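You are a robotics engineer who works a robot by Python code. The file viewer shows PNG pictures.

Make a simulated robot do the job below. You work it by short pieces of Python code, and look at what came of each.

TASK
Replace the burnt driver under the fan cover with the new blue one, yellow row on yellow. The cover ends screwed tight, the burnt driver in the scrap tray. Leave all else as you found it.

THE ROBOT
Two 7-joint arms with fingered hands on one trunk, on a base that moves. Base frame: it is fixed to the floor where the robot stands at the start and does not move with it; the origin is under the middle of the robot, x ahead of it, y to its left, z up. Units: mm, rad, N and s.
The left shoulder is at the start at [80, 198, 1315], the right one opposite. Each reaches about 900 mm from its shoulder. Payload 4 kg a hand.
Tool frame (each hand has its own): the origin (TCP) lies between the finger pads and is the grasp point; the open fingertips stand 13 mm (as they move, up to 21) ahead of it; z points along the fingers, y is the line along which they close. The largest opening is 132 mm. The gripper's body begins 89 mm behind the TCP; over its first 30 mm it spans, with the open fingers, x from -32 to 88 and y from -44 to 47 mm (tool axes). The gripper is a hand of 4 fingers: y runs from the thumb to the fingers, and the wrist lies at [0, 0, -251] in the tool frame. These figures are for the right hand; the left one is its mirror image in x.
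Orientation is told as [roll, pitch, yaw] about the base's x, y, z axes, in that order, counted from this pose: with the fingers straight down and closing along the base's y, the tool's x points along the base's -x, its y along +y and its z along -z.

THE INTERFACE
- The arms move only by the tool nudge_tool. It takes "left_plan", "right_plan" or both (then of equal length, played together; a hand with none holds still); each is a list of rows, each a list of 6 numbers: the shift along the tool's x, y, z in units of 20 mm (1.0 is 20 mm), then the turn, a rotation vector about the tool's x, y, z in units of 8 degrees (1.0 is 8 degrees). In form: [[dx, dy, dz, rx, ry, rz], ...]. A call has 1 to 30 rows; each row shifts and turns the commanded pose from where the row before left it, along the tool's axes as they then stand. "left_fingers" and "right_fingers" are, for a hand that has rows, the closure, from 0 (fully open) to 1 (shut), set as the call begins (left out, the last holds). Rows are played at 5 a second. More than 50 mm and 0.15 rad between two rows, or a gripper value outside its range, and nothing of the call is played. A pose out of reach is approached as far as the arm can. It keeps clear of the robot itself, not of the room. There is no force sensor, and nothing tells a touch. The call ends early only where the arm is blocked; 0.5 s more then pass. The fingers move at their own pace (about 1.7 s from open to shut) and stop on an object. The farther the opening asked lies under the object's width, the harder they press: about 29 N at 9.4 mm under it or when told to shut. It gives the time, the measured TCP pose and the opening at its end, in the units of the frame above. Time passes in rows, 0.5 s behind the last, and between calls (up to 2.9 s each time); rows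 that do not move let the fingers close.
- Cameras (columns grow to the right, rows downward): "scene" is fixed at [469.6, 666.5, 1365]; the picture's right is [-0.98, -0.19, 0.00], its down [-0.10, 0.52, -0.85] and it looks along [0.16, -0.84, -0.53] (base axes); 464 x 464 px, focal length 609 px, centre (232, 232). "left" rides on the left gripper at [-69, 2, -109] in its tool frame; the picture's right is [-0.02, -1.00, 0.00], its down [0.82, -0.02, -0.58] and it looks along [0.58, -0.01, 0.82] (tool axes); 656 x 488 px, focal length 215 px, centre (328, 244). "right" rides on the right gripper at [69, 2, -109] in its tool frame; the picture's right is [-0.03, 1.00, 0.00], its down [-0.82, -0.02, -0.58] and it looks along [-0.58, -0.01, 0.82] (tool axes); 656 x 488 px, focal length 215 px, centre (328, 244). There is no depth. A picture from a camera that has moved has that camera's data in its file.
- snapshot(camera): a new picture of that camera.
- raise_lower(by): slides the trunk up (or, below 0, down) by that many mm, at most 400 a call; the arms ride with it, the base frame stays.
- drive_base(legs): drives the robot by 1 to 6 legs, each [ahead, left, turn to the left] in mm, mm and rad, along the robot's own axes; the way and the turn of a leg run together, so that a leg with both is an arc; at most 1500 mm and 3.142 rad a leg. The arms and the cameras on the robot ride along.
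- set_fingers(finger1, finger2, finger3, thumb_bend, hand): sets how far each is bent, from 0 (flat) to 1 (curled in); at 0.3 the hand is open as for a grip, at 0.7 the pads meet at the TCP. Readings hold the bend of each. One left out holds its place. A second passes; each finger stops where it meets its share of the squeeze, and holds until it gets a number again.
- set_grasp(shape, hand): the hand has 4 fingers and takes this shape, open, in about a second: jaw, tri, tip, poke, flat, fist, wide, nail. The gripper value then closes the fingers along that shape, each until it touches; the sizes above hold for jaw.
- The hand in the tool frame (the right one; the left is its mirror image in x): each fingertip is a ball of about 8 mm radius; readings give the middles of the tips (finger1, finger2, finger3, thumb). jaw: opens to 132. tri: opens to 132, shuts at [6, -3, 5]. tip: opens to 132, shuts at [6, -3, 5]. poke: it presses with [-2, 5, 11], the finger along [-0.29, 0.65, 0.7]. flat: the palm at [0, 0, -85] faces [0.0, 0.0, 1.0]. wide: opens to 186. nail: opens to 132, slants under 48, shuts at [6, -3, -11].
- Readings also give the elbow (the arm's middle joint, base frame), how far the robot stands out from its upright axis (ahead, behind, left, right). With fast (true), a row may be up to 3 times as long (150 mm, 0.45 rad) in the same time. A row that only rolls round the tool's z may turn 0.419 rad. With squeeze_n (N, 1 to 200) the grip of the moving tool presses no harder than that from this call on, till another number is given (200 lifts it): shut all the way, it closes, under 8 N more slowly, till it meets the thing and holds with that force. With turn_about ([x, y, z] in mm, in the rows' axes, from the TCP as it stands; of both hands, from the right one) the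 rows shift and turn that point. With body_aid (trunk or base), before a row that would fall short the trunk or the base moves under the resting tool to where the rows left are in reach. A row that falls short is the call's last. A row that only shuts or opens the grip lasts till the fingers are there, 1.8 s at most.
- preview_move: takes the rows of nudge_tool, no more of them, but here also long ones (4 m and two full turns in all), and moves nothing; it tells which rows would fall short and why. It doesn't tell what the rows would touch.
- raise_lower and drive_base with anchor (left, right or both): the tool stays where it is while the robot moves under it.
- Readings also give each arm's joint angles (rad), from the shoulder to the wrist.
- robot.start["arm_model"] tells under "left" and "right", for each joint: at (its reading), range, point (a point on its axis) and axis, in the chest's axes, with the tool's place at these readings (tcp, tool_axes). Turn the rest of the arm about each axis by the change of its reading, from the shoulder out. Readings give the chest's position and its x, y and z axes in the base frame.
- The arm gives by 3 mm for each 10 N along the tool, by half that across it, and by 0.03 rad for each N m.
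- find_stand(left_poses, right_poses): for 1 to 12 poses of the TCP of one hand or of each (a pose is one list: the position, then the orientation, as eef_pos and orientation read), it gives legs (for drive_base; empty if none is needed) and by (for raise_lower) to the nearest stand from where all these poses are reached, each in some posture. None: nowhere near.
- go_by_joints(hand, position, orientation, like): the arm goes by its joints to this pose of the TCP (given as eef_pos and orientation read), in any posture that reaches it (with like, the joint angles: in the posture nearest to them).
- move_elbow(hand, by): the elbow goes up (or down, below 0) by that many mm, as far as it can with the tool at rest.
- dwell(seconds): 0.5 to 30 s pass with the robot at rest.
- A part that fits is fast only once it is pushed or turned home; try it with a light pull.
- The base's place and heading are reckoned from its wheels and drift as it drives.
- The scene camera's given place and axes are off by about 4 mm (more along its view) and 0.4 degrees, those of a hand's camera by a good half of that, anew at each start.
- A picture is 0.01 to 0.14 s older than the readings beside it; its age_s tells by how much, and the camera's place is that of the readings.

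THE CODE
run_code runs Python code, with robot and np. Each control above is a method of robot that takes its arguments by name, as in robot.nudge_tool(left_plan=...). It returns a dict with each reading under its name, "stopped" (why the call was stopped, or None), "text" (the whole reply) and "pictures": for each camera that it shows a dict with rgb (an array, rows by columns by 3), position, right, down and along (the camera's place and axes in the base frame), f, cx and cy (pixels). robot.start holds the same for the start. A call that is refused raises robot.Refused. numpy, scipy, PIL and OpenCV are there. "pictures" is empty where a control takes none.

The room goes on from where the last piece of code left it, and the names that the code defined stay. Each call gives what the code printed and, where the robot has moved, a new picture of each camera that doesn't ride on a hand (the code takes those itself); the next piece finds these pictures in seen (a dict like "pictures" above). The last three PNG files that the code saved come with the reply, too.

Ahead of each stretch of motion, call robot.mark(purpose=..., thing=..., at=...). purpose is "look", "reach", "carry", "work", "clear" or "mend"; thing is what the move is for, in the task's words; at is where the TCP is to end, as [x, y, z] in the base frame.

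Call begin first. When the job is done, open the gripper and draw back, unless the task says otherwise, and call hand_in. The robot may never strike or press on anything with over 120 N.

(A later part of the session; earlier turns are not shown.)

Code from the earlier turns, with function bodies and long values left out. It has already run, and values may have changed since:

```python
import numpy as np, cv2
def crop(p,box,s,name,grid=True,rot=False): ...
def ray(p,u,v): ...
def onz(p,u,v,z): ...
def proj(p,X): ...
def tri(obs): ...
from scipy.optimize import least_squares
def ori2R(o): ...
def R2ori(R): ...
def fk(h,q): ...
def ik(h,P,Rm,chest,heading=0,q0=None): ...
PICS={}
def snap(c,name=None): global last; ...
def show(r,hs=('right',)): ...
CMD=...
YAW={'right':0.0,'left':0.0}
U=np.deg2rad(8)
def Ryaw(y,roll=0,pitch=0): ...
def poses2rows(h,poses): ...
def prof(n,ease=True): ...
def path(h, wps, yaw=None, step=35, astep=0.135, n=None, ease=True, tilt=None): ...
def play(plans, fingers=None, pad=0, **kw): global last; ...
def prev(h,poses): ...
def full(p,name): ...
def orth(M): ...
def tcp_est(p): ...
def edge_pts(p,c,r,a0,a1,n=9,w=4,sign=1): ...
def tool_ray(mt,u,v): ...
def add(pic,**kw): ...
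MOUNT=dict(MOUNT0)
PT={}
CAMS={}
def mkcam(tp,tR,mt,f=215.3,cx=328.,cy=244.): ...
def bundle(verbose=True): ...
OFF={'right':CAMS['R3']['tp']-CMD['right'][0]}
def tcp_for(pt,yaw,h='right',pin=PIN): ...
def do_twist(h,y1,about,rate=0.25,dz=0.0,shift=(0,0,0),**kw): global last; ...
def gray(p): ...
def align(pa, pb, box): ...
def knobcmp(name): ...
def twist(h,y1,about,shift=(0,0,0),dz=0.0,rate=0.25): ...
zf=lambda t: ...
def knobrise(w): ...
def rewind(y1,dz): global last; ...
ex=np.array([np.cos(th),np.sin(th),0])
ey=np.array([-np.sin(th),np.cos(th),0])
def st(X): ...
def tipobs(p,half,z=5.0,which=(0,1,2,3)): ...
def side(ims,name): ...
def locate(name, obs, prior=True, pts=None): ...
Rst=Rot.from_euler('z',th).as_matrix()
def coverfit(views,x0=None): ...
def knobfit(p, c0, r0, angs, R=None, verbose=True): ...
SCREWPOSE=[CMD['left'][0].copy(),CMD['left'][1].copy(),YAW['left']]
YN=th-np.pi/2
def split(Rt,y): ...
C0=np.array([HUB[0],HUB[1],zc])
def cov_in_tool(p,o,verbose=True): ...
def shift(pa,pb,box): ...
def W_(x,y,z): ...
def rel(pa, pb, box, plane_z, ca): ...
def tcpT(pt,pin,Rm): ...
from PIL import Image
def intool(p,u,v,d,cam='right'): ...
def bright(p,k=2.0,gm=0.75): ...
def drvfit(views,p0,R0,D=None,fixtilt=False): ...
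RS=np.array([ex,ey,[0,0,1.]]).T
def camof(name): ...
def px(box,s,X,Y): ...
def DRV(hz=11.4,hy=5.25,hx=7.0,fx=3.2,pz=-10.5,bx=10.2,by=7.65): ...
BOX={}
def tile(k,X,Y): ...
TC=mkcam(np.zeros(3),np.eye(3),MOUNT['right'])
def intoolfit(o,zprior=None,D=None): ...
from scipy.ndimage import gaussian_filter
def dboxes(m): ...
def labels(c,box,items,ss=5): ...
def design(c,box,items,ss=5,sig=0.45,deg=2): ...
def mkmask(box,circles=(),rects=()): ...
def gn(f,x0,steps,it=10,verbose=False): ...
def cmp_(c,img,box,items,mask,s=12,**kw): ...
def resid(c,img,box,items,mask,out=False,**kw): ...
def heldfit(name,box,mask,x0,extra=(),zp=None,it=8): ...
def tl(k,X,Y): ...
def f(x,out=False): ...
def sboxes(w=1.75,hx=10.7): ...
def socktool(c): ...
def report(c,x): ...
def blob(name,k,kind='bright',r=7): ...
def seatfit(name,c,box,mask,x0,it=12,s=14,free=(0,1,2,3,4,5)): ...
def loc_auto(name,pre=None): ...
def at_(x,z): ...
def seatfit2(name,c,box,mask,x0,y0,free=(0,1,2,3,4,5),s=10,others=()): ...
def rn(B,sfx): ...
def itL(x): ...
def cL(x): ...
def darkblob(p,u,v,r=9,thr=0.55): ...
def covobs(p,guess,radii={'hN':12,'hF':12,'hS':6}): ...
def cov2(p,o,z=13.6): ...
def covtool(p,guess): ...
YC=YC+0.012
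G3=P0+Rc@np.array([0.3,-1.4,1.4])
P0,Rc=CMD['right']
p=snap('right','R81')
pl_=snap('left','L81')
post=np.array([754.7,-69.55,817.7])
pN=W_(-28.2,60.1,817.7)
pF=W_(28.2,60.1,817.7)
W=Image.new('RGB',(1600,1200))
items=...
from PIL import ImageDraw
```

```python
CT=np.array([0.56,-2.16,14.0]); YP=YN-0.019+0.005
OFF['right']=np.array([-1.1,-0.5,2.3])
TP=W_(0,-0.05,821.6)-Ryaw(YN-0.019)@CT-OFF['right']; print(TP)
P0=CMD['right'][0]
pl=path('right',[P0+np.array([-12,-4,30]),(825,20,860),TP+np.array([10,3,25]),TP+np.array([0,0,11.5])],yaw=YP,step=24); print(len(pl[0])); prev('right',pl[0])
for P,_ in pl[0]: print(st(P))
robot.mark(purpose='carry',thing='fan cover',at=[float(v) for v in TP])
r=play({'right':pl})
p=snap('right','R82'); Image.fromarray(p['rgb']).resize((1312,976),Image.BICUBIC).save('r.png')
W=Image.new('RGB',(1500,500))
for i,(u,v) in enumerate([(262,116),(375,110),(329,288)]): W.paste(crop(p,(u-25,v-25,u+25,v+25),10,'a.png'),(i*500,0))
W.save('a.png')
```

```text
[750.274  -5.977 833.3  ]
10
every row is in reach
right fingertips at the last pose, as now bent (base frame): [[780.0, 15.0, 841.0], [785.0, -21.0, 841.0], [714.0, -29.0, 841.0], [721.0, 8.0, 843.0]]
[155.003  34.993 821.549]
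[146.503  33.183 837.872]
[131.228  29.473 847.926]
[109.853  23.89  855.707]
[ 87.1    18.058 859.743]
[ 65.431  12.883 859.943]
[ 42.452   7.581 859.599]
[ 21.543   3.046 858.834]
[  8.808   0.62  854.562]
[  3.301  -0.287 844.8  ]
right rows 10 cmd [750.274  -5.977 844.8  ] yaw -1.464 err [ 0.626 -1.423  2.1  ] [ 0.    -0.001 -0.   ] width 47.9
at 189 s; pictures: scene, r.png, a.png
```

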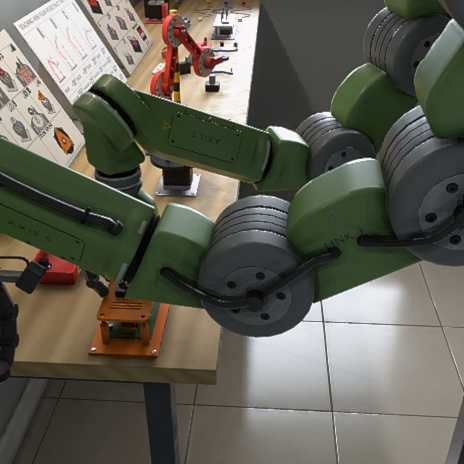

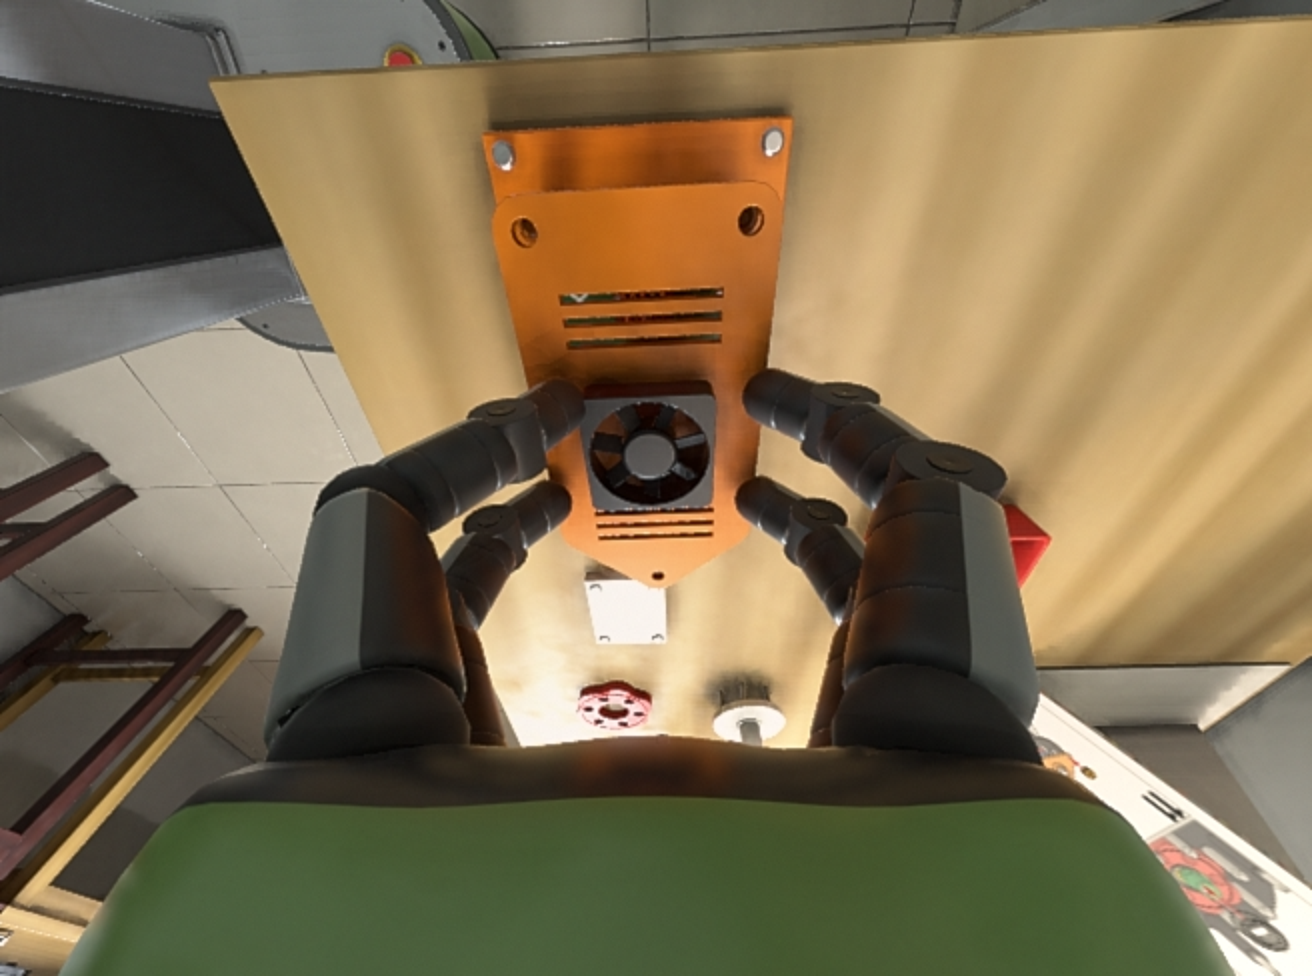

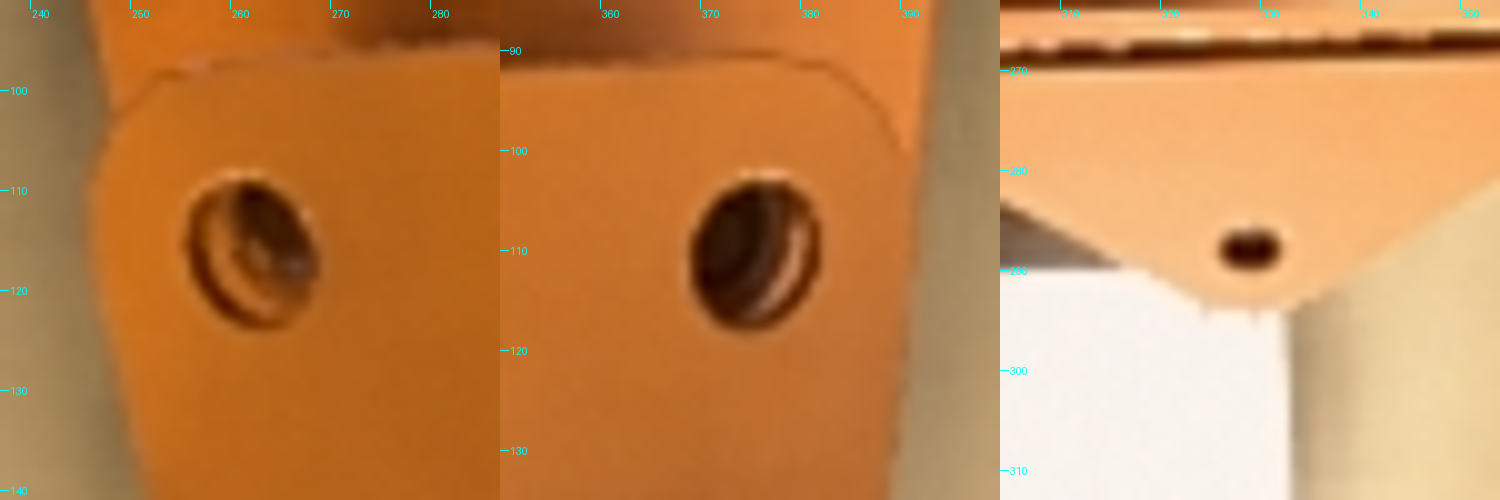

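```python
def spare_obs(name,ks=('sNL','sNR','sFR')): pass
p=PICS['R82']
c=camof('R82'); W=Image.new('RGB',(1200,400))
for i,k in enumerate(['sNL','sNR','sFR']):
    u,v=proj(c,PT[k]); box=(int(u)-10,int(v)-10,int(u)+10,int(v)+10); BOX[k]=box; print(k,u,v,box); W.paste(crop(p,box,20,'a.png',grid=False),(i*400,0))
W.save('a.png')
c82=loc_auto('R82')
HO={'hN':(262.2,116.4),'hF':(375.5,110.5),'hS':(329.0,287.9)}
def holes(c,z=14.0,HO=HO):
    for k,uv in HO.items(): print(k,st(c['tp']+c['tR']@onz(TC,*uv,z)))
holes(c82); print('true-cmd',c82['tp']-CMD['right'][0]); print({k:proj(c82,PT[k]) for k in ['sNL','sNR','sFR']})
```

```text
sNL 296.8128671348781 293.92896724991544 (286, 283, 306, 303)
sNR 301.395935196903 319.27125563509213 (291, 309, 311, 329)
sFR 328.0359414598961 318.69510068468355 (318, 308, 338, 328)
['bNL', 'bFL']
R82 tp [749.855  -7.062 847.234] ori [-0.    -0.    -1.464] d [-0.965  0.615 -0.077  0.123  0.249  0.53 ] res [-0.   0.  -0.1 -0.1]
hN [-27.568  59.133 833.228]
hF [ 28.567  59.372 833.221]
hS [  1.065 -64.291 833.244]
true-cmd [-0.42  -1.085  2.434]
{'sNL': array([297.603, 294.389]), 'sNR': array([302.081, 319.66 ]), 'sFR': array([328.693, 319.1  ])}
at 189 s; pictures: a.png
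```

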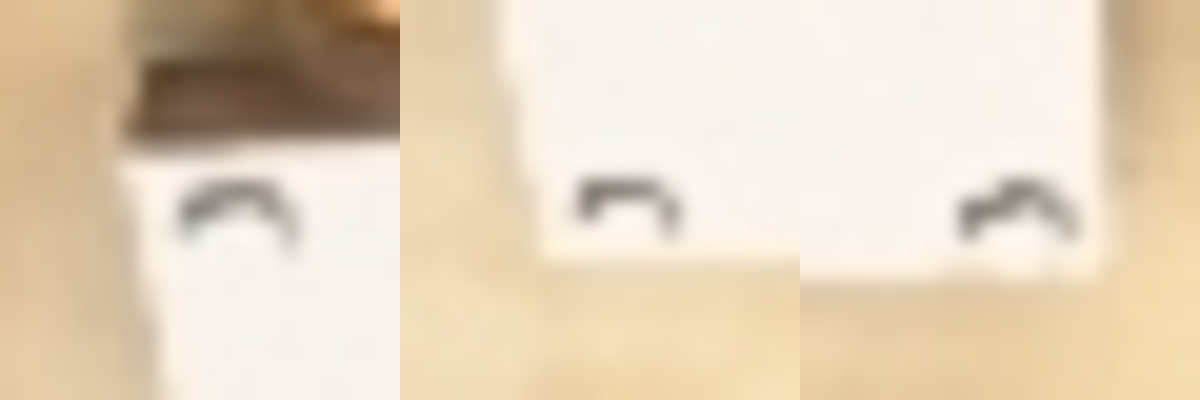

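```python
P0=CMD['right'][0]; YP2=YP-0.0035
d=-0.7*ex+0.45*ey
poses=[(P0+d*k+np.array([0,0,-z]),Ryaw(YP+(YP2-YP)*k)) for k,z in [(0.7,1.5),(1,4.5),(1,8),(1,11),(1,12.4)]]
robot.mark(purpose='carry',thing='fan cover',at=[float(v) for v in poses[-1][0]])
r=play({'right':(poses,YP2)})
p=snap('right','R83'); print(p['tips'])
W=Image.new('RGB',(1500,500))
for i,(u,v) in enumerate([(262,116),(375,110),(329,288)]): W.paste(crop(p,(u-25,v-25,u+25,v+25),10,'a.png'),(i*500,0))
W.save('a.png')
c83=loc_auto('R83'); holes(c83,HO=dict(HO,hS=darkblob(p,329,288,6))); print('true-cmd',c83['tp']-CMD['right'][0])
pl_=snap('left','L83'); crop(bright(pl_,1.4),(0,0,170,130),7,'l.png')
```

```text
right rows 5 cmd [749.525  -5.615 832.4  ] yaw -1.467 err [-0.025  0.015  3.   ] [-0.002 -0.001  0.001] width 47.9
[[ 17.8  33.4   6.2]
 [-17.8  34.6   5.8]
 [-18.4 -37.6   6.5]
 [ 17.8 -27.3   4.2]]
['bNL', 'bFL']
R83 tp [749.227  -6.693 835.97 ] ori [ 0.    -0.003 -1.465] d [-0.848 -0.221 -0.183 -0.103  0.187  0.383] res [-0.   0.  -0.1 -0. ]
hN [-28.058  59.574 821.771]
hF [ 28.077  59.739 821.795]
hS [  0.275 -64.243 822.164]
true-cmd [-0.298 -1.078  3.57 ]
at 190 s; pictures: scene, a.png, l.png
```

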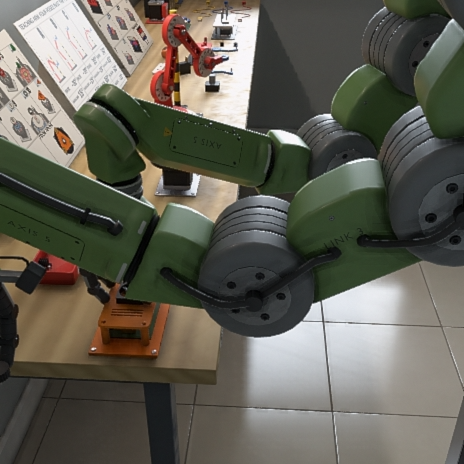

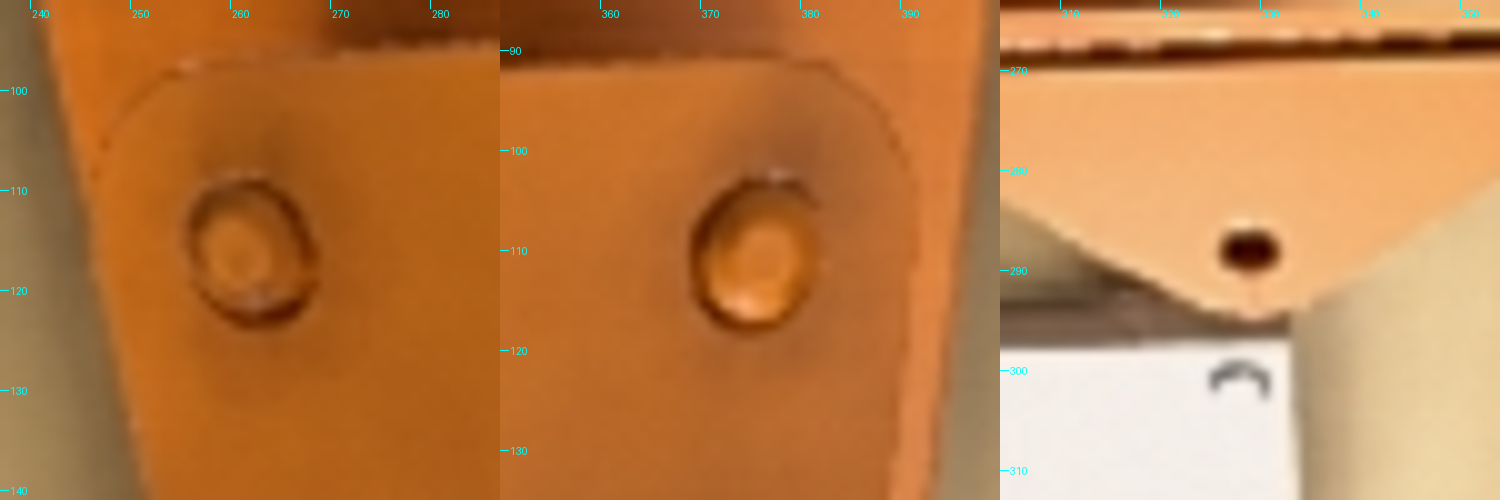

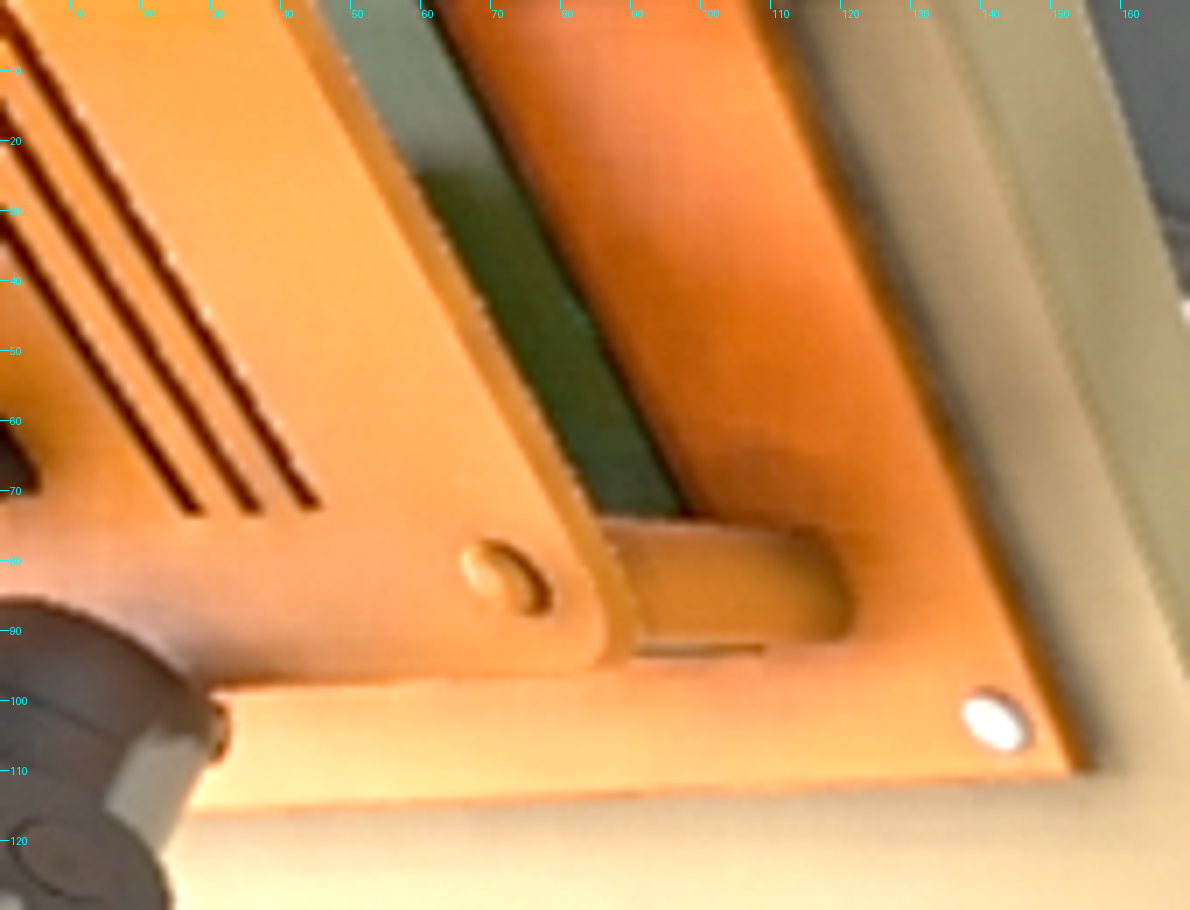

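```python
for k in ['R24','R27','R28','L25','L26','L27','L28','L29']: print(k,PICS[k]['tcp'],PICS[k]['ori'])
W=Image.new('RGB',(1500,1300))
for i,k in enumerate(['R27','R28']):
    c=camof(k); u,v=proj(c,np.array([754.7,-69.5,835])); box=(int(u)-45,int(v)-45,int(u)+45,int(v)+45); print(box)
    W.paste(crop(bright(PICS[k],1.5),box,8,'a.png'),(i*750,0))
for i,k in enumerate(['L27','L28','L83']):
    W.paste(crop(bright(PICS[k],1.6),(288,155,370,240),6,'a.png'),(i*500,740))
W.save('a.png'); print(SCREWPOSE)
```

```text
R24 [ 744.9 -191.   886.6] [0.001 0.001 1.693]
R27 [ 743.1 -224.9  891.1] [ 0.001 -0.001  1.693]
R28 [ 743.1 -225.   891.1] [ 0.001 -0.001  1.693]
L25 [758.2 -87.1 839.8] [-0.002  0.003  1.69 ]
L26 [758.1 -86.6 838.7] [0.    0.001 1.69 ]
L27 [771.4 -64.6 844.4] [-0.002  0.    -3.084]
L28 [773.3 -65.3 869. ] [-0.004 -0.001 -3.088]
L29 [826.8 199.8 905.6] [ 0.001 -0.004 -3.079]
(261, 269, 351, 359)
(261, 269, 351, 359)
[array([773.318, -65.864, 843.   ]), array([[ 0.998,  0.058,  0.   ],
       [ 0.058, -0.998,  0.   ],
       [ 0.   ,  0.   , -1.   ]]), 3.2]
at 190 s; pictures: a.png
```

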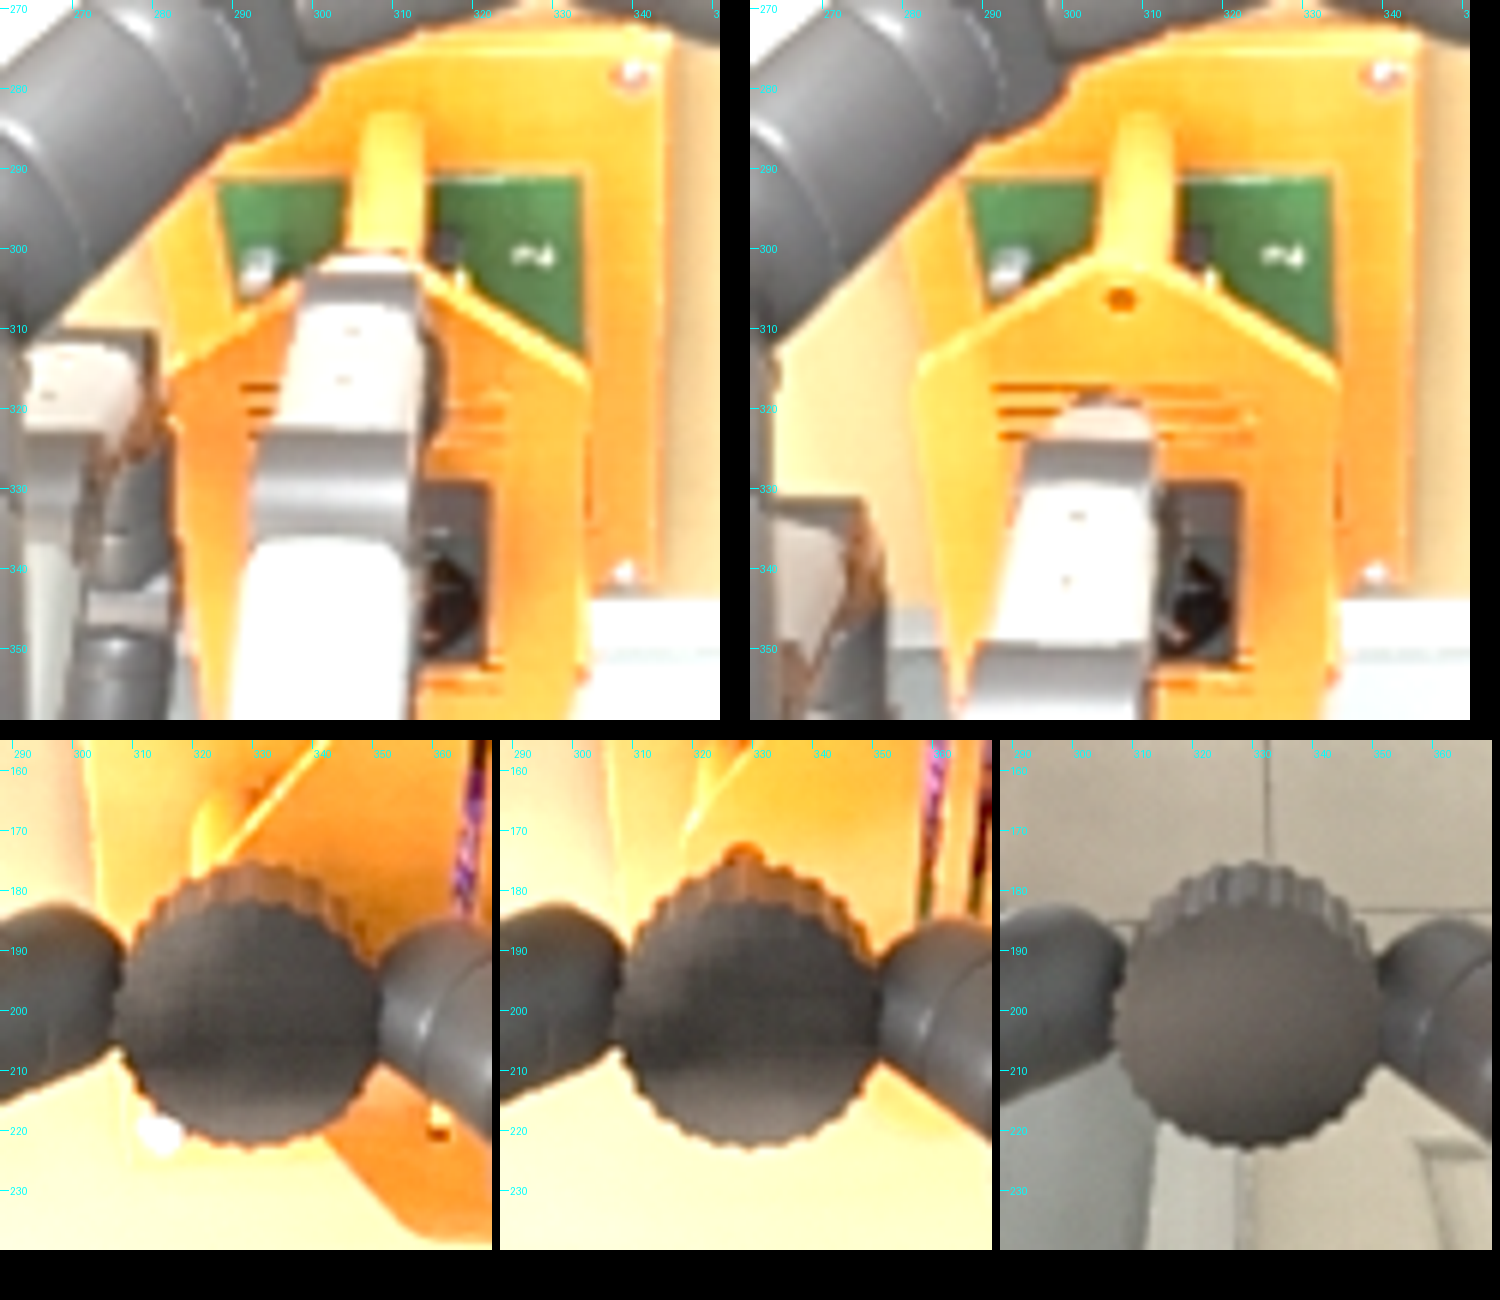

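```python
P0,Rc=CMD['right']
robot.mark(purpose='clear',thing='fan cover',at=[700.,-300.,930.])
r=play({'right':([(P0+np.array([0,0,z]),Rc) for z in (0.5,1.0,1.3)],YAW['right'])},fingers={'right':0.45},squeeze_n=200)
p=snap('right','R84'); print(p['tips'])
W=Image.new('RGB',(1500,500))
for i,(u,v) in enumerate([(262,116),(375,110),(329,288)]): W.paste(crop(p,(u-25,v-25,u+25,v+25),10,'a.png'),(i*500,0))
W.save('a.png')
c84=loc_auto('R84'); print('hS',st(onz(c84,*darkblob(p,329,288,6),821.9)), 'before',st(onz(c83,*darkblob(PICS['R83'],329,288,6),821.9)))
W=Image.new('RGB',(1600,1100))
for i,k in enumerate(['L24','L25','L26','L27','L28','L83']):
    W.paste(crop(bright(PICS[k],1.8 if k!='L83' else 2.3),(303,168,356,226),9,'b.png'),((i%3)*530,(i//3)*540)); print(k,PICS[k]['tips'][[0,3]].tolist())
W.save('b.png')
```

```text
right rows 3 cmd [749.525  -5.615 833.7  ] yaw -1.467 err [0.175 0.315 1.2  ] [ 0.    -0.001  0.003] width 72.5
[[ 18.   44.2   4.5]
 [-17.8  45.2   5.2]
 [-18.  -45.7   5. ]
 [ 19.6 -43.4   4.9]]
['bNL', 'bFL']
R84 tp [749.16   -6.394 835.265] ori [ 0.001 -0.    -1.464] d [-0.159 -0.616  0.549  0.044  0.094 -0.265] res [-0.1 -0.   0.1  0.1]
hS [  0.558 -64.003 821.9  ] before [  0.266 -64.526 821.9  ]
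L24 [[-18.9, 40.3, 4.8], [-17.6, -41.0, 4.7]]
L25 [[-18.1, 30.8, 5.8], [-18.6, -25.7, 5.4]]
L26 [[-18.2, 19.1, 6.8], [-18.0, -17.0, 4.6]]
L27 [[-18.2, 19.1, 6.8], [-17.6, -15.9, 4.9]]
L28 [[-18.2, 19.1, 6.8], [-17.6, -15.9, 4.9]]
L83 [[-18.2, 19.1, 6.8], [-17.6, -15.9, 4.9]]
at 191 s; pictures: scene, a.png, b.png
```

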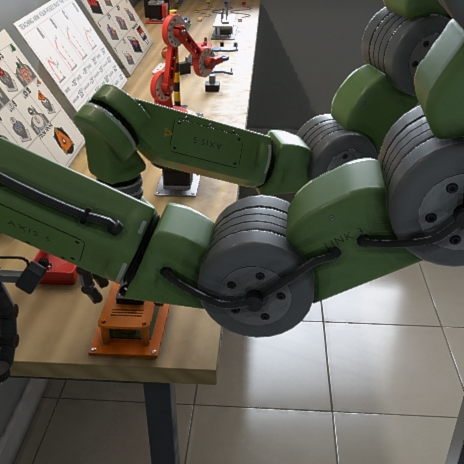

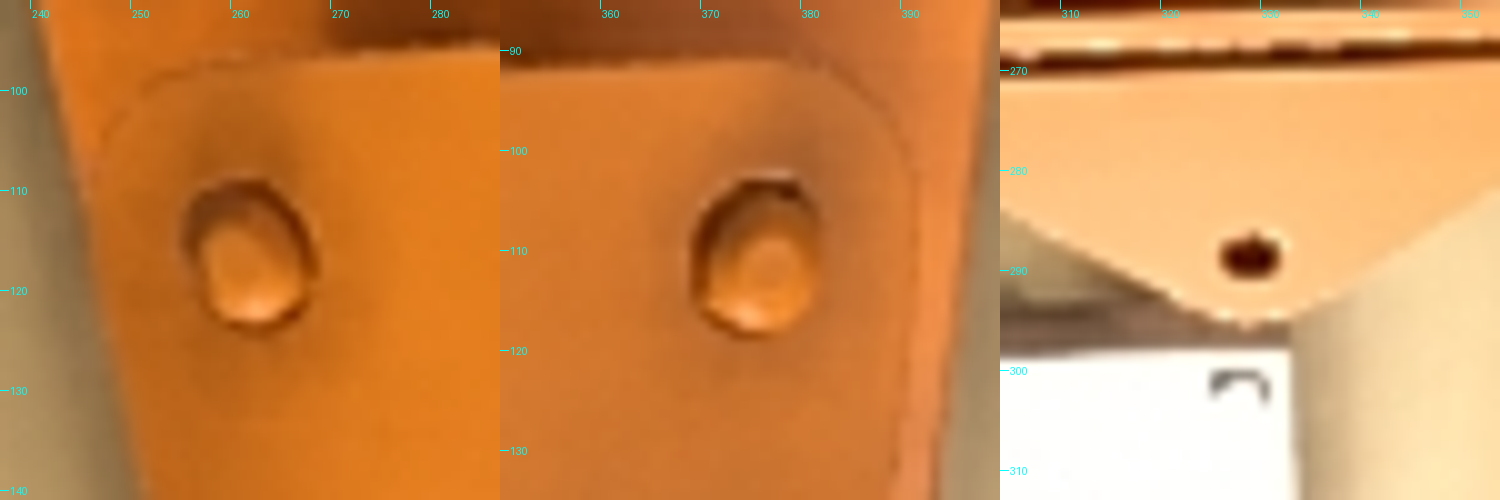

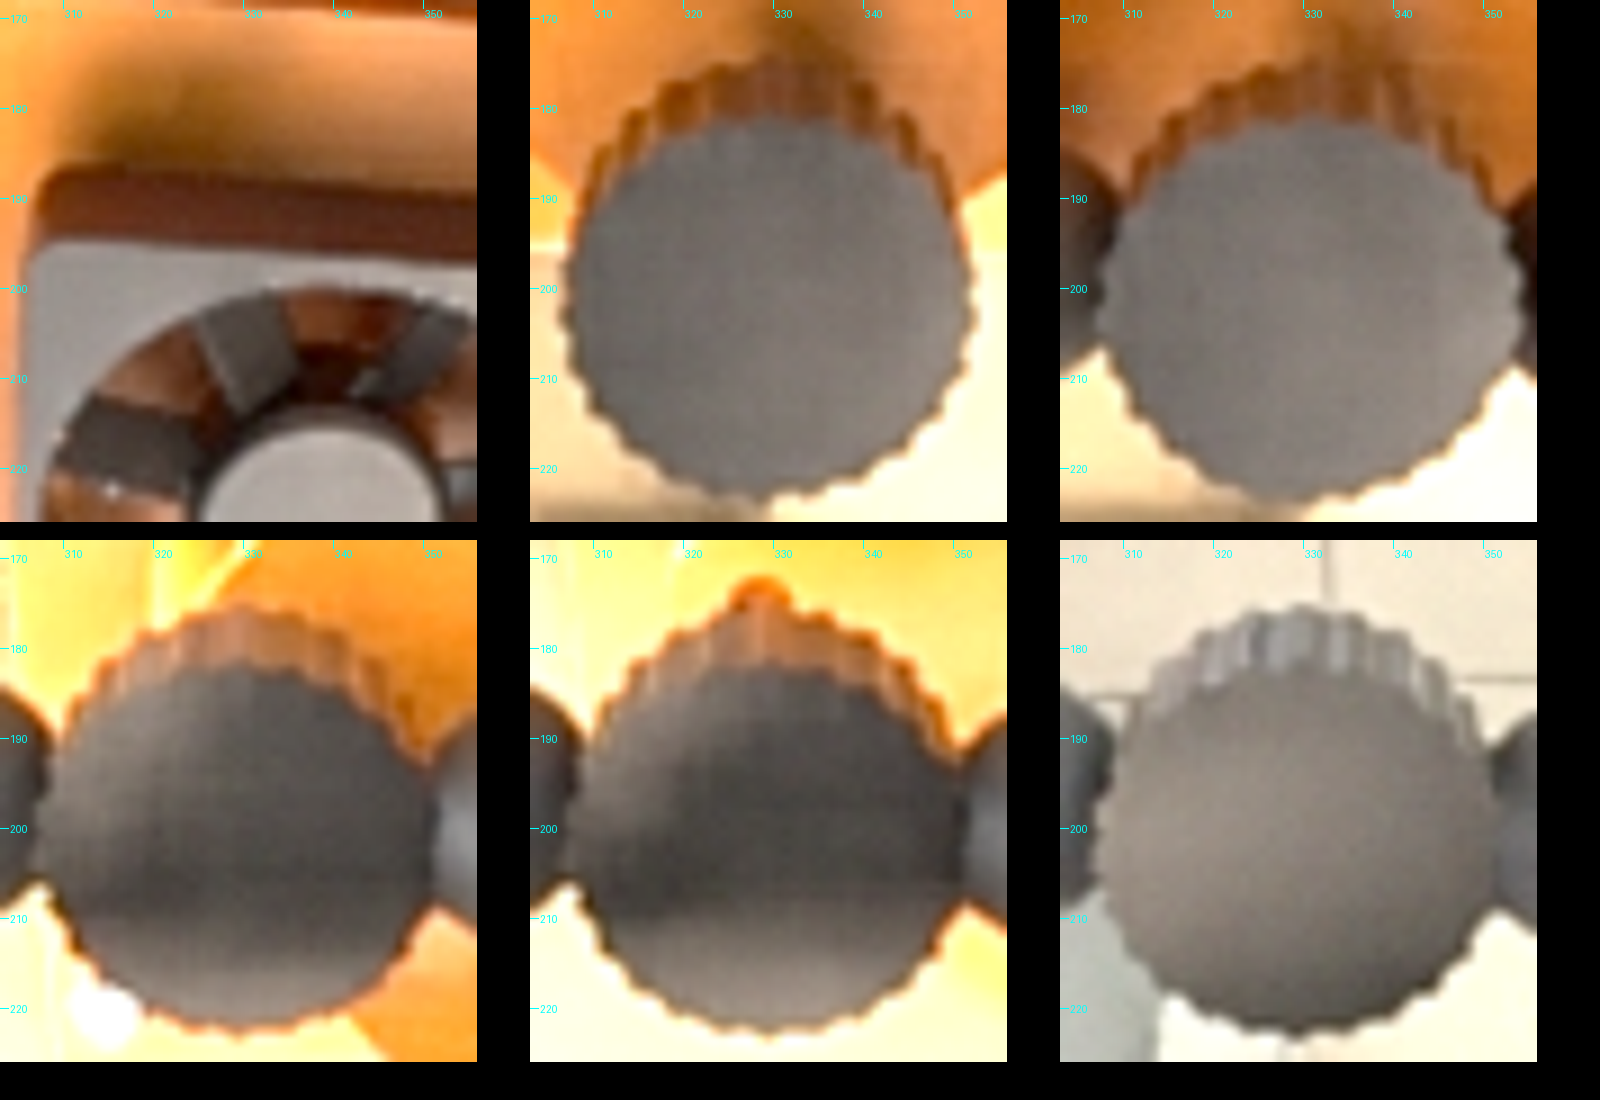

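```python
from scipy.ndimage import map_coordinates
TL_=mkcam(np.zeros(3),np.eye(3),MOUNT['left'])
def knobedges(p,c0=(329.3,202),r0=21.3):
    g=gaussian_filter((p['rgb'].astype(float)[:,:,0]/255)**1.0,0.5)
    def pts(a0,a1,c,r,w=3.5):
        out=[]
        for a in np.deg2rad(np.arange(a0,a1+1,1.5)):
            rr=np.arange(r-w,r+w,0.1); xs=c[0]+rr*np.cos(a); ys=c[1]+rr*np.sin(a)
            v=map_coordinates(g,[ys-0.5,xs-0.5],order=3); i=np.argmax(np.gradient(v)); out.append((xs[i],ys[i]))
        return np.array(out)
    return pts(25,155,c0,r0),pts(205,335,(c0[0]+0.3,c0[1]-6.3),r0-1.2,2.8)
def knobtilt(name,zt=None,c0=(329.3,202)):
    lo,up=knobedges(PICS[name],c0)
    def f(x):
        a=[np.linalg.norm(onz(TL_,u,v,x[2])[:2]-x[:2])-12 for u,v in lo]
        b=[np.linalg.norm(onz(TL_,u,v,x[2]+10)[:2]-x[3:5])-12 for u,v in up]
        return np.r_[a,b,0 if zt is None else (x[2]-zt)*20]
    s=least_squares(f,[-18,2,1,-18,2],loss='soft_l1',f_scale=0.3); print(name,'top',s.x[:3],'bottom-top',s.x[3:5]-s.x[:2],'rms',round(np.std(s.fun),2)); return s.x
for k in ['L25','L26','L27','L28','L29','L52','L83']:
    knobtilt(k); knobtilt(k,0.3)
c=camof('L27'); print('post axis in tool L27',c['tR'].T@(post-c['tp']))
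c=camof('L28'); print('post axis in tool L28',c['tR'].T@(post-c['tp']), 'hole',c['tR'].T@(onz(c,328.7,175.5,821.8)-c['tp']))
c=CAMS['L25']; print('post axis in tool L25',c['tR'].T@(np.array([754.7,-69.55,839.1])-c['tp']))
```

```text
L25 top [-18.887   2.344  -2.42 ] bottom-top [ 0.011 -0.124] rms 0.23
L25 top [-17.261   2.284   0.3  ] bottom-top [-0.814 -0.119] rms 0.24
L26 top [-18.841   1.627  -2.715] bottom-top [0.128 0.108] rms 0.42
L26 top [-17.031   1.553   0.299] bottom-top [-0.772  0.175] rms 0.43
L27 top [-16.649   1.984   1.907] bottom-top [-0.326  0.173] rms 0.41
L27 top [-17.601   2.02    0.3  ] bottom-top [0.139 0.14 ] rms 0.41
L28 top [-17.135   2.056   0.994] bottom-top [-0.218 -0.024] rms 0.37
L28 top [-17.547   2.07    0.3  ] bottom-top [-0.011 -0.029] rms 0.37
L29 top [-18.564   2.184  -1.541] bottom-top [ 0.511 -0.138] rms 0.18
L29 top [-17.471   2.143   0.3  ] bottom-top [-0.028 -0.125] rms 0.18
L52 top [-18.666   2.156  -1.662] bottom-top [ 0.586 -0.037] rms 0.19
L52 top [-17.501   2.116   0.3  ] bottom-top [ 0.013 -0.025] rms 0.19
L83 top [-18.377   2.164  -1.186] bottom-top [ 0.442 -0.078] rms 0.16
L83 top [-17.494   2.134   0.3  ] bottom-top [ 0.007 -0.066] rms 0.16
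post axis in tool L27 [-16.385   3.578  27.016]
post axis in tool L28 [-18.084   3.036  52.039] hole [-17.516   2.508  47.94 ]
post axis in tool L25 [-17.847   2.181   0.292]
at 191 s; pictures: none, as the robot has not moved
```

```python
np.set_printoptions(linewidth=200)
for k in ['L25','L26','L27','L29','L52','L83']:
    a=PICS[k]['rgb'].astype(float)
    print(k)
    for ch in (0,2): print('  ',np.round(a[171:186,327:334,ch].mean(1)).astype(int),'|',np.round(a[219:227,326:333,ch].mean(1)).astype(int))
    print('   L',np.round(a[199:205,303:311,0].mean(0)).astype(int),'R',np.round(a[199:205,348:356,0].mean(0)).astype(int))
```

```text
L25
   [69 69 68 62 54 53 52 52 52 49 47 44 45 44 46] | [ 56  57  55  68 104 126 127 124]
   [ 5  7  9  9  8 11 11 10 12 17 26 32 37 37 39] | [49 49 43 45 66 76 71 68]
   L [155 155 148 103  56  47  46  43] R [ 67  70  70  80 135 200 205 202]
L26
   [86 87 84 78 67 60 59 59 59 57 55 53 51 50 51] | [ 62  63  62  65  81 113 127 125]
   [12 13 14 14 11  9 10 11 12 19 29 38 43 42 44] | [53 54 51 49 52 69 73 70]
   L [32 30 28 27 38 51 51 48] R [70 70 71 73 74 67 34 16]
L27
   [183 174 163 155 135 108  99  98  97  93  81  60  47  44  43] | [ 74  79  86 133 217 237 223 210]
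   [21 19 18 27 30 26 31 34 35 37 37 33 33 36 36] | [ 58  58  47  53  94  98 101 109]
   L [32 29 28 34 46 46 46 45] R [25 24 22 37 55 61 66 68]
L29
   [96 97 97 97 82 56 49 52 50 50 49 47 46 47 47] | [23 23 20 36 79 98 98 98]
   [76 77 78 79 68 47 44 48 46 45 43 41 39 40 40] | [19 19 15 30 72 89 88 88]
   L [22 20 19 33 57 62 61 58] R [35 34 34 37 45 48 52 55]
L52
   [95 95 96 95 82 59 54 56 56 53 51 47 44 45 45] | [26 25 22 39 82 99 95 93]
   [75 75 76 77 67 49 48 50 51 49 46 41 38 37 38] | [22 21 16 31 70 84 79 78]
   L [23 22 20 30 52 55 54 53] R [35 34 34 40 51 55 59 63]
L83
   [104 104 105 104  87  62  56  57  58  57  53  49  47  48  47] | [ 30  29  26  43  89 107 105 103]
   [82 82 84 85 72 52 50 52 52 51 48 42 40 40 40] | [25 24 19 34 76 90 87 85]
   L [27 24 23 34 56 61 59 58] R [38 37 36 33 35 36 36 37]
at 191 s; pictures: none, as the robot has not moved
```

```python
TIP=np.array([-17.2,2.3,0]); OFF['left']=np.array([-0.8,0,0.5])
AX=W_(0.25,-64.0,0)
YS=4.7
HL=np.array([AX[0],AX[1],870.])-Ryaw(YS)@TIP-OFF['left']*[1,1,0]; print(HL)
P0=CMD['right'][0]
plR=path('right',[P0+np.array([0,-2,32.]),(735,-110,900),(690,-300,935)],yaw=0.2,n=17)
plL=path('left',[(803,120,905),HL+np.array([8,35,20]),HL],yaw=YS,n=14)
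plL=([(CMD['left'][0],CMD['left'][1])]*3+plL[0],plL[1])
for h,pl in (('right',plR),('left',plL)):
    rows=np.array(poses2rows(h,pl[0])); print(h,np.linalg.norm(rows[:,:3],axis=1).max()*20,np.linalg.norm(rows[:,3:],axis=1).max()*U)
print([int(np.linalg.norm(a[0]-b[0])) for a,b in zip(plR[0],plL[0])])
r=robot.preview_move(left_plan=poses2rows('left',plL[0]),right_plan=poses2rows('right',plR[0])); print(r['text'][:700])
```

```text
[753.649 -52.365 870.   ]
right 26.956170281842407 0.10619721826719104
left 25.124173760127064 0.11811023622047312
[268, 266, 273, 277, 279, 280, 280, 276, 272, 269, 265, 262, 259, 258, 259, 261, 263]
every row is in reach
left fingertips at the last pose, as now bent (base frame): [[772.0, -71.0, 864.0], [758.0, -35.0, 872.0], [747.0, -34.0, 872.0], [736.0, -70.0, 866.0]]
right fingertips at the last pose, as now bent (base frame): [[662.0, -261.0, 932.0], [697.0, -253.0, 932.0], [715.0, -342.0, 932.0], [679.0, -348.0, 932.0]]
at 191 s; pictures: scene
```

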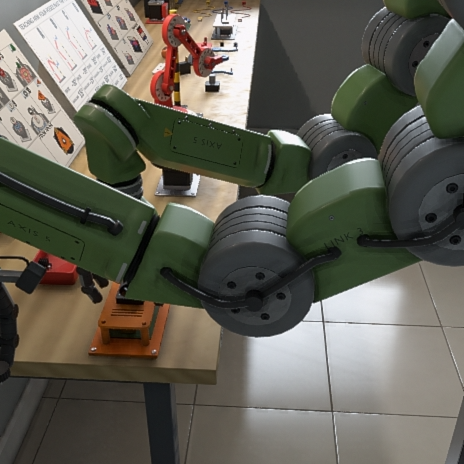

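```python
robot.mark(purpose='carry',thing='cover screw',at=[float(HL[0]),float(HL[1]),839.])
r=play({'right':plR,'left':plL})
print(r['text'][:200]); print({k:v for k,v in r.items() if 'allow' in k}, r['left_fingertips'])
p=snap('left','L85'); Image.fromarray(p['rgb']).resize((1312,976),Image.BICUBIC).save('l.png')
crop(bright(p,1.6),(288,150,370,232),12,'a.png')
q=snap('right','R85'); Image.fromarray(q['rgb']).resize((1312,976),Image.BICUBIC).save('r.png')
```

```text
right rows 17 cmd [ 690. -300.  935.] yaw 0.2 err [-1.7 -1.   2.5] [ 0.005  0.003 -0.002] width 72.4
left rows 17 cmd [753.649 -52.365 870.   ] yaw 4.7 err [-0.749 -1.335  0.1  ] [ 0.     0.001 -0.003] width 20.9
clock: 195.9
left_eef_pos: [752.9, -53.7, 870.1]
left_orientation: [-0.001, 0.0, -1.586]
left_grip_width: 20.9
left_shape: fingers
left_bend: [0.62, 0.73, 0.73, 0.65]
left_fingertips: [[-18.2, 19.1, 6
{"left joints allow a turn about the tool's z of": [6.109, -0.349], "right joints allow a turn about the tool's z of": [3.142, -0.175]} [[-18.2, 19.1, 6.8], [18.5, 5.8, -1.8], [17.5, -6.0, -1.8], [-17.6, -15.9, 4.9]]
at 196 s; pictures: scene, l.png, a.png, r.png
```

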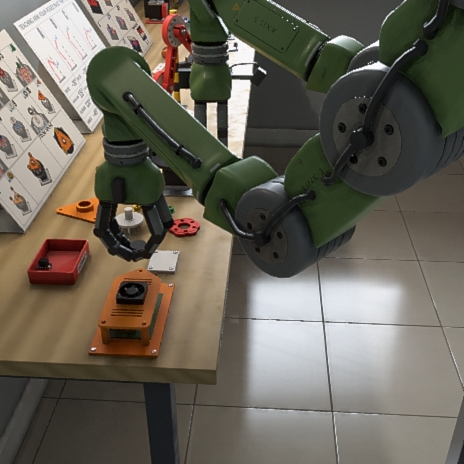

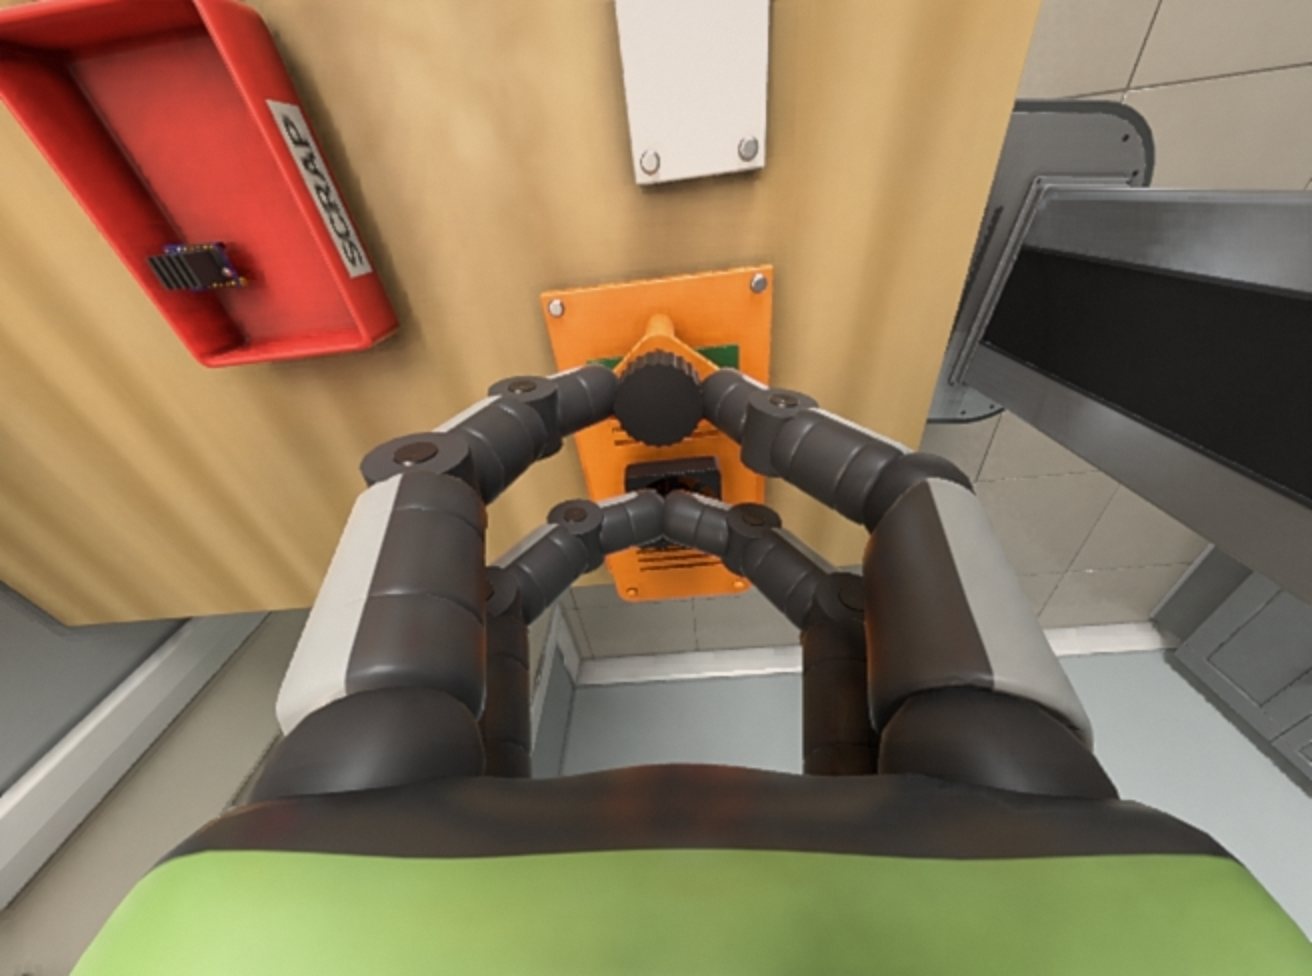

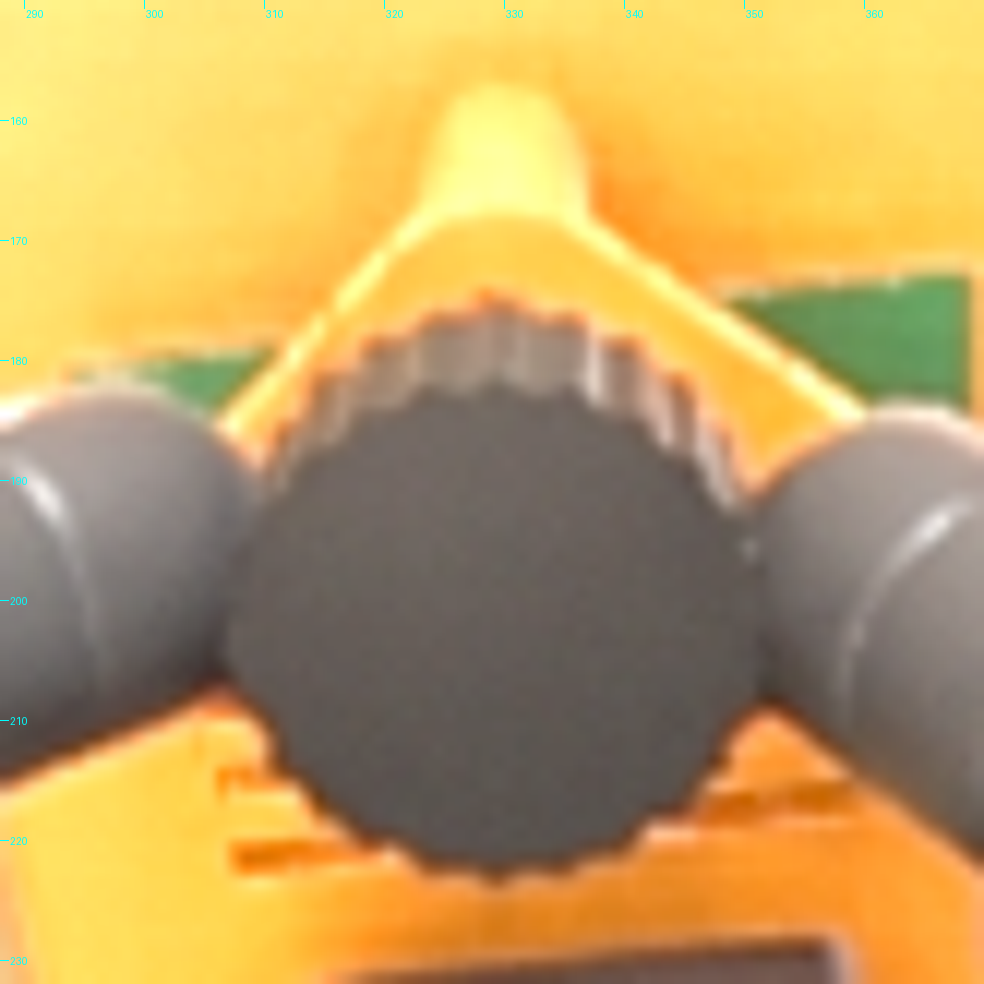

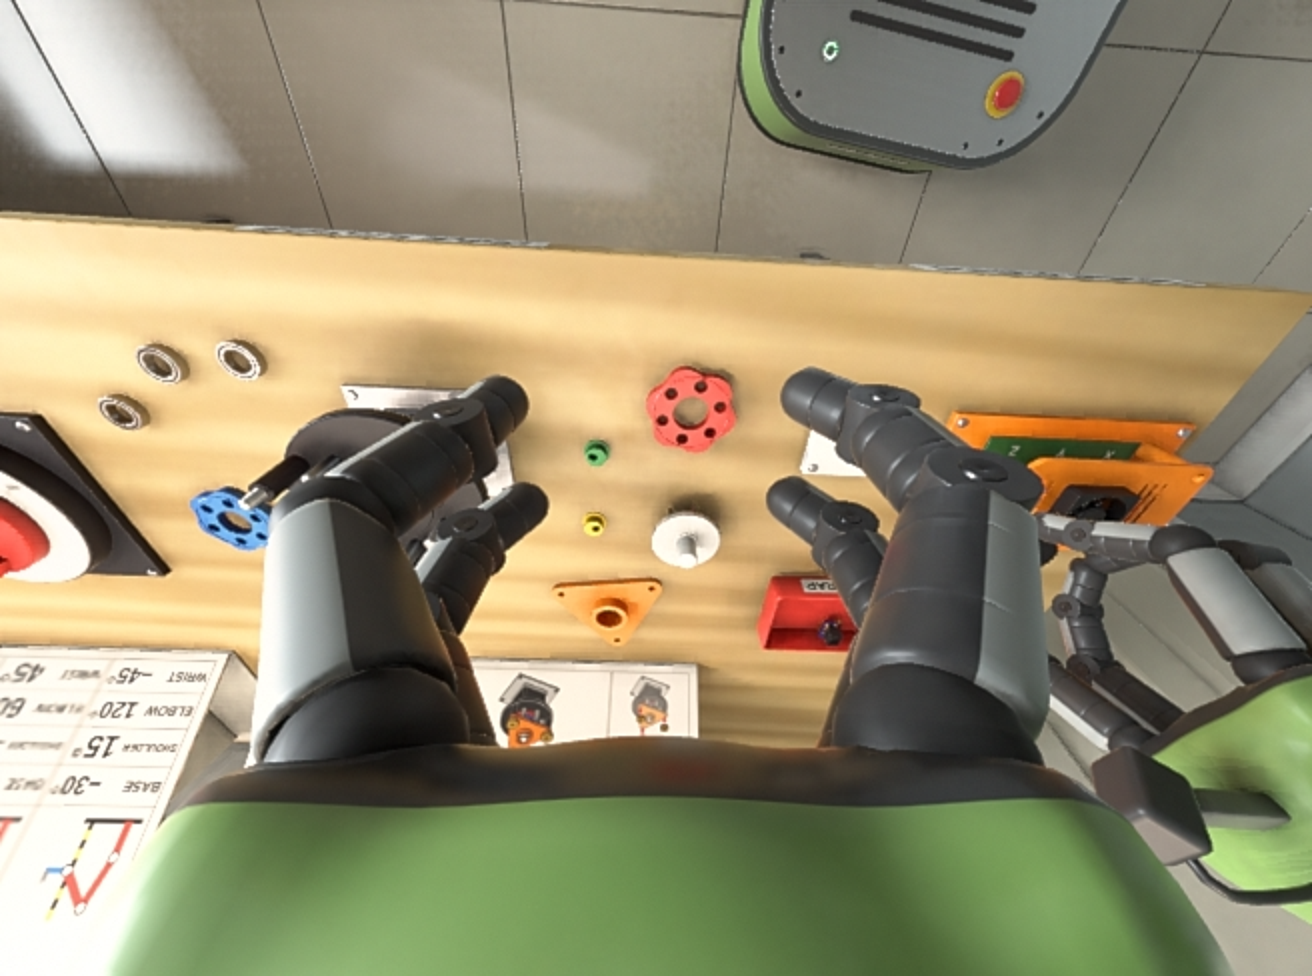

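```python
p=PICS['L85']; c=camof('L85'); W=Image.new('RGB',(1600,400))
for i,k in enumerate(['bNR','bFR','sNL','sFL']):
    u,v=proj(c,PT[k]); box=(int(u)-10,int(v)-10,int(u)+10,int(v)+10); BOX[k]=box; print(k,u,v,box,blob('L85',k,'grey',5) if i<2 else ''); W.paste(crop(p,box,20,'a.png',grid=False),(i*400,0))
W.save('a.png')
ps=snap('scene','S85'); crop(bright(ps,2.0),(112,235,162,290),20,'b.png')
print(proj(CAMS['S0'],np.array([754.9,-69.5,821.8])),proj(CAMS['S0'],np.array([754.9,-69.5,868.8])),proj(CAMS['S0'],np.array([754.9,-69.5,845])))
```

```text
bNR 377.7568390717576 142.003516627151 (367, 132, 387, 152) (np.float64(379.5285714285714), np.float64(141.64285714285714))
bFR 276.3370808094101 154.2617535379108 (266, 144, 286, 164) (np.float64(277.9642857142857), np.float64(153.85714285714286))
sNL 372.26597413156685 74.0219995424348 (362, 64, 382, 84) 
sFL 323.34123272001284 81.02640406168697 (313, 71, 333, 91) 
[140.804 270.663] [138.314 245.075] [139.592 258.202]
at 196 s; pictures: a.png, b.png
```

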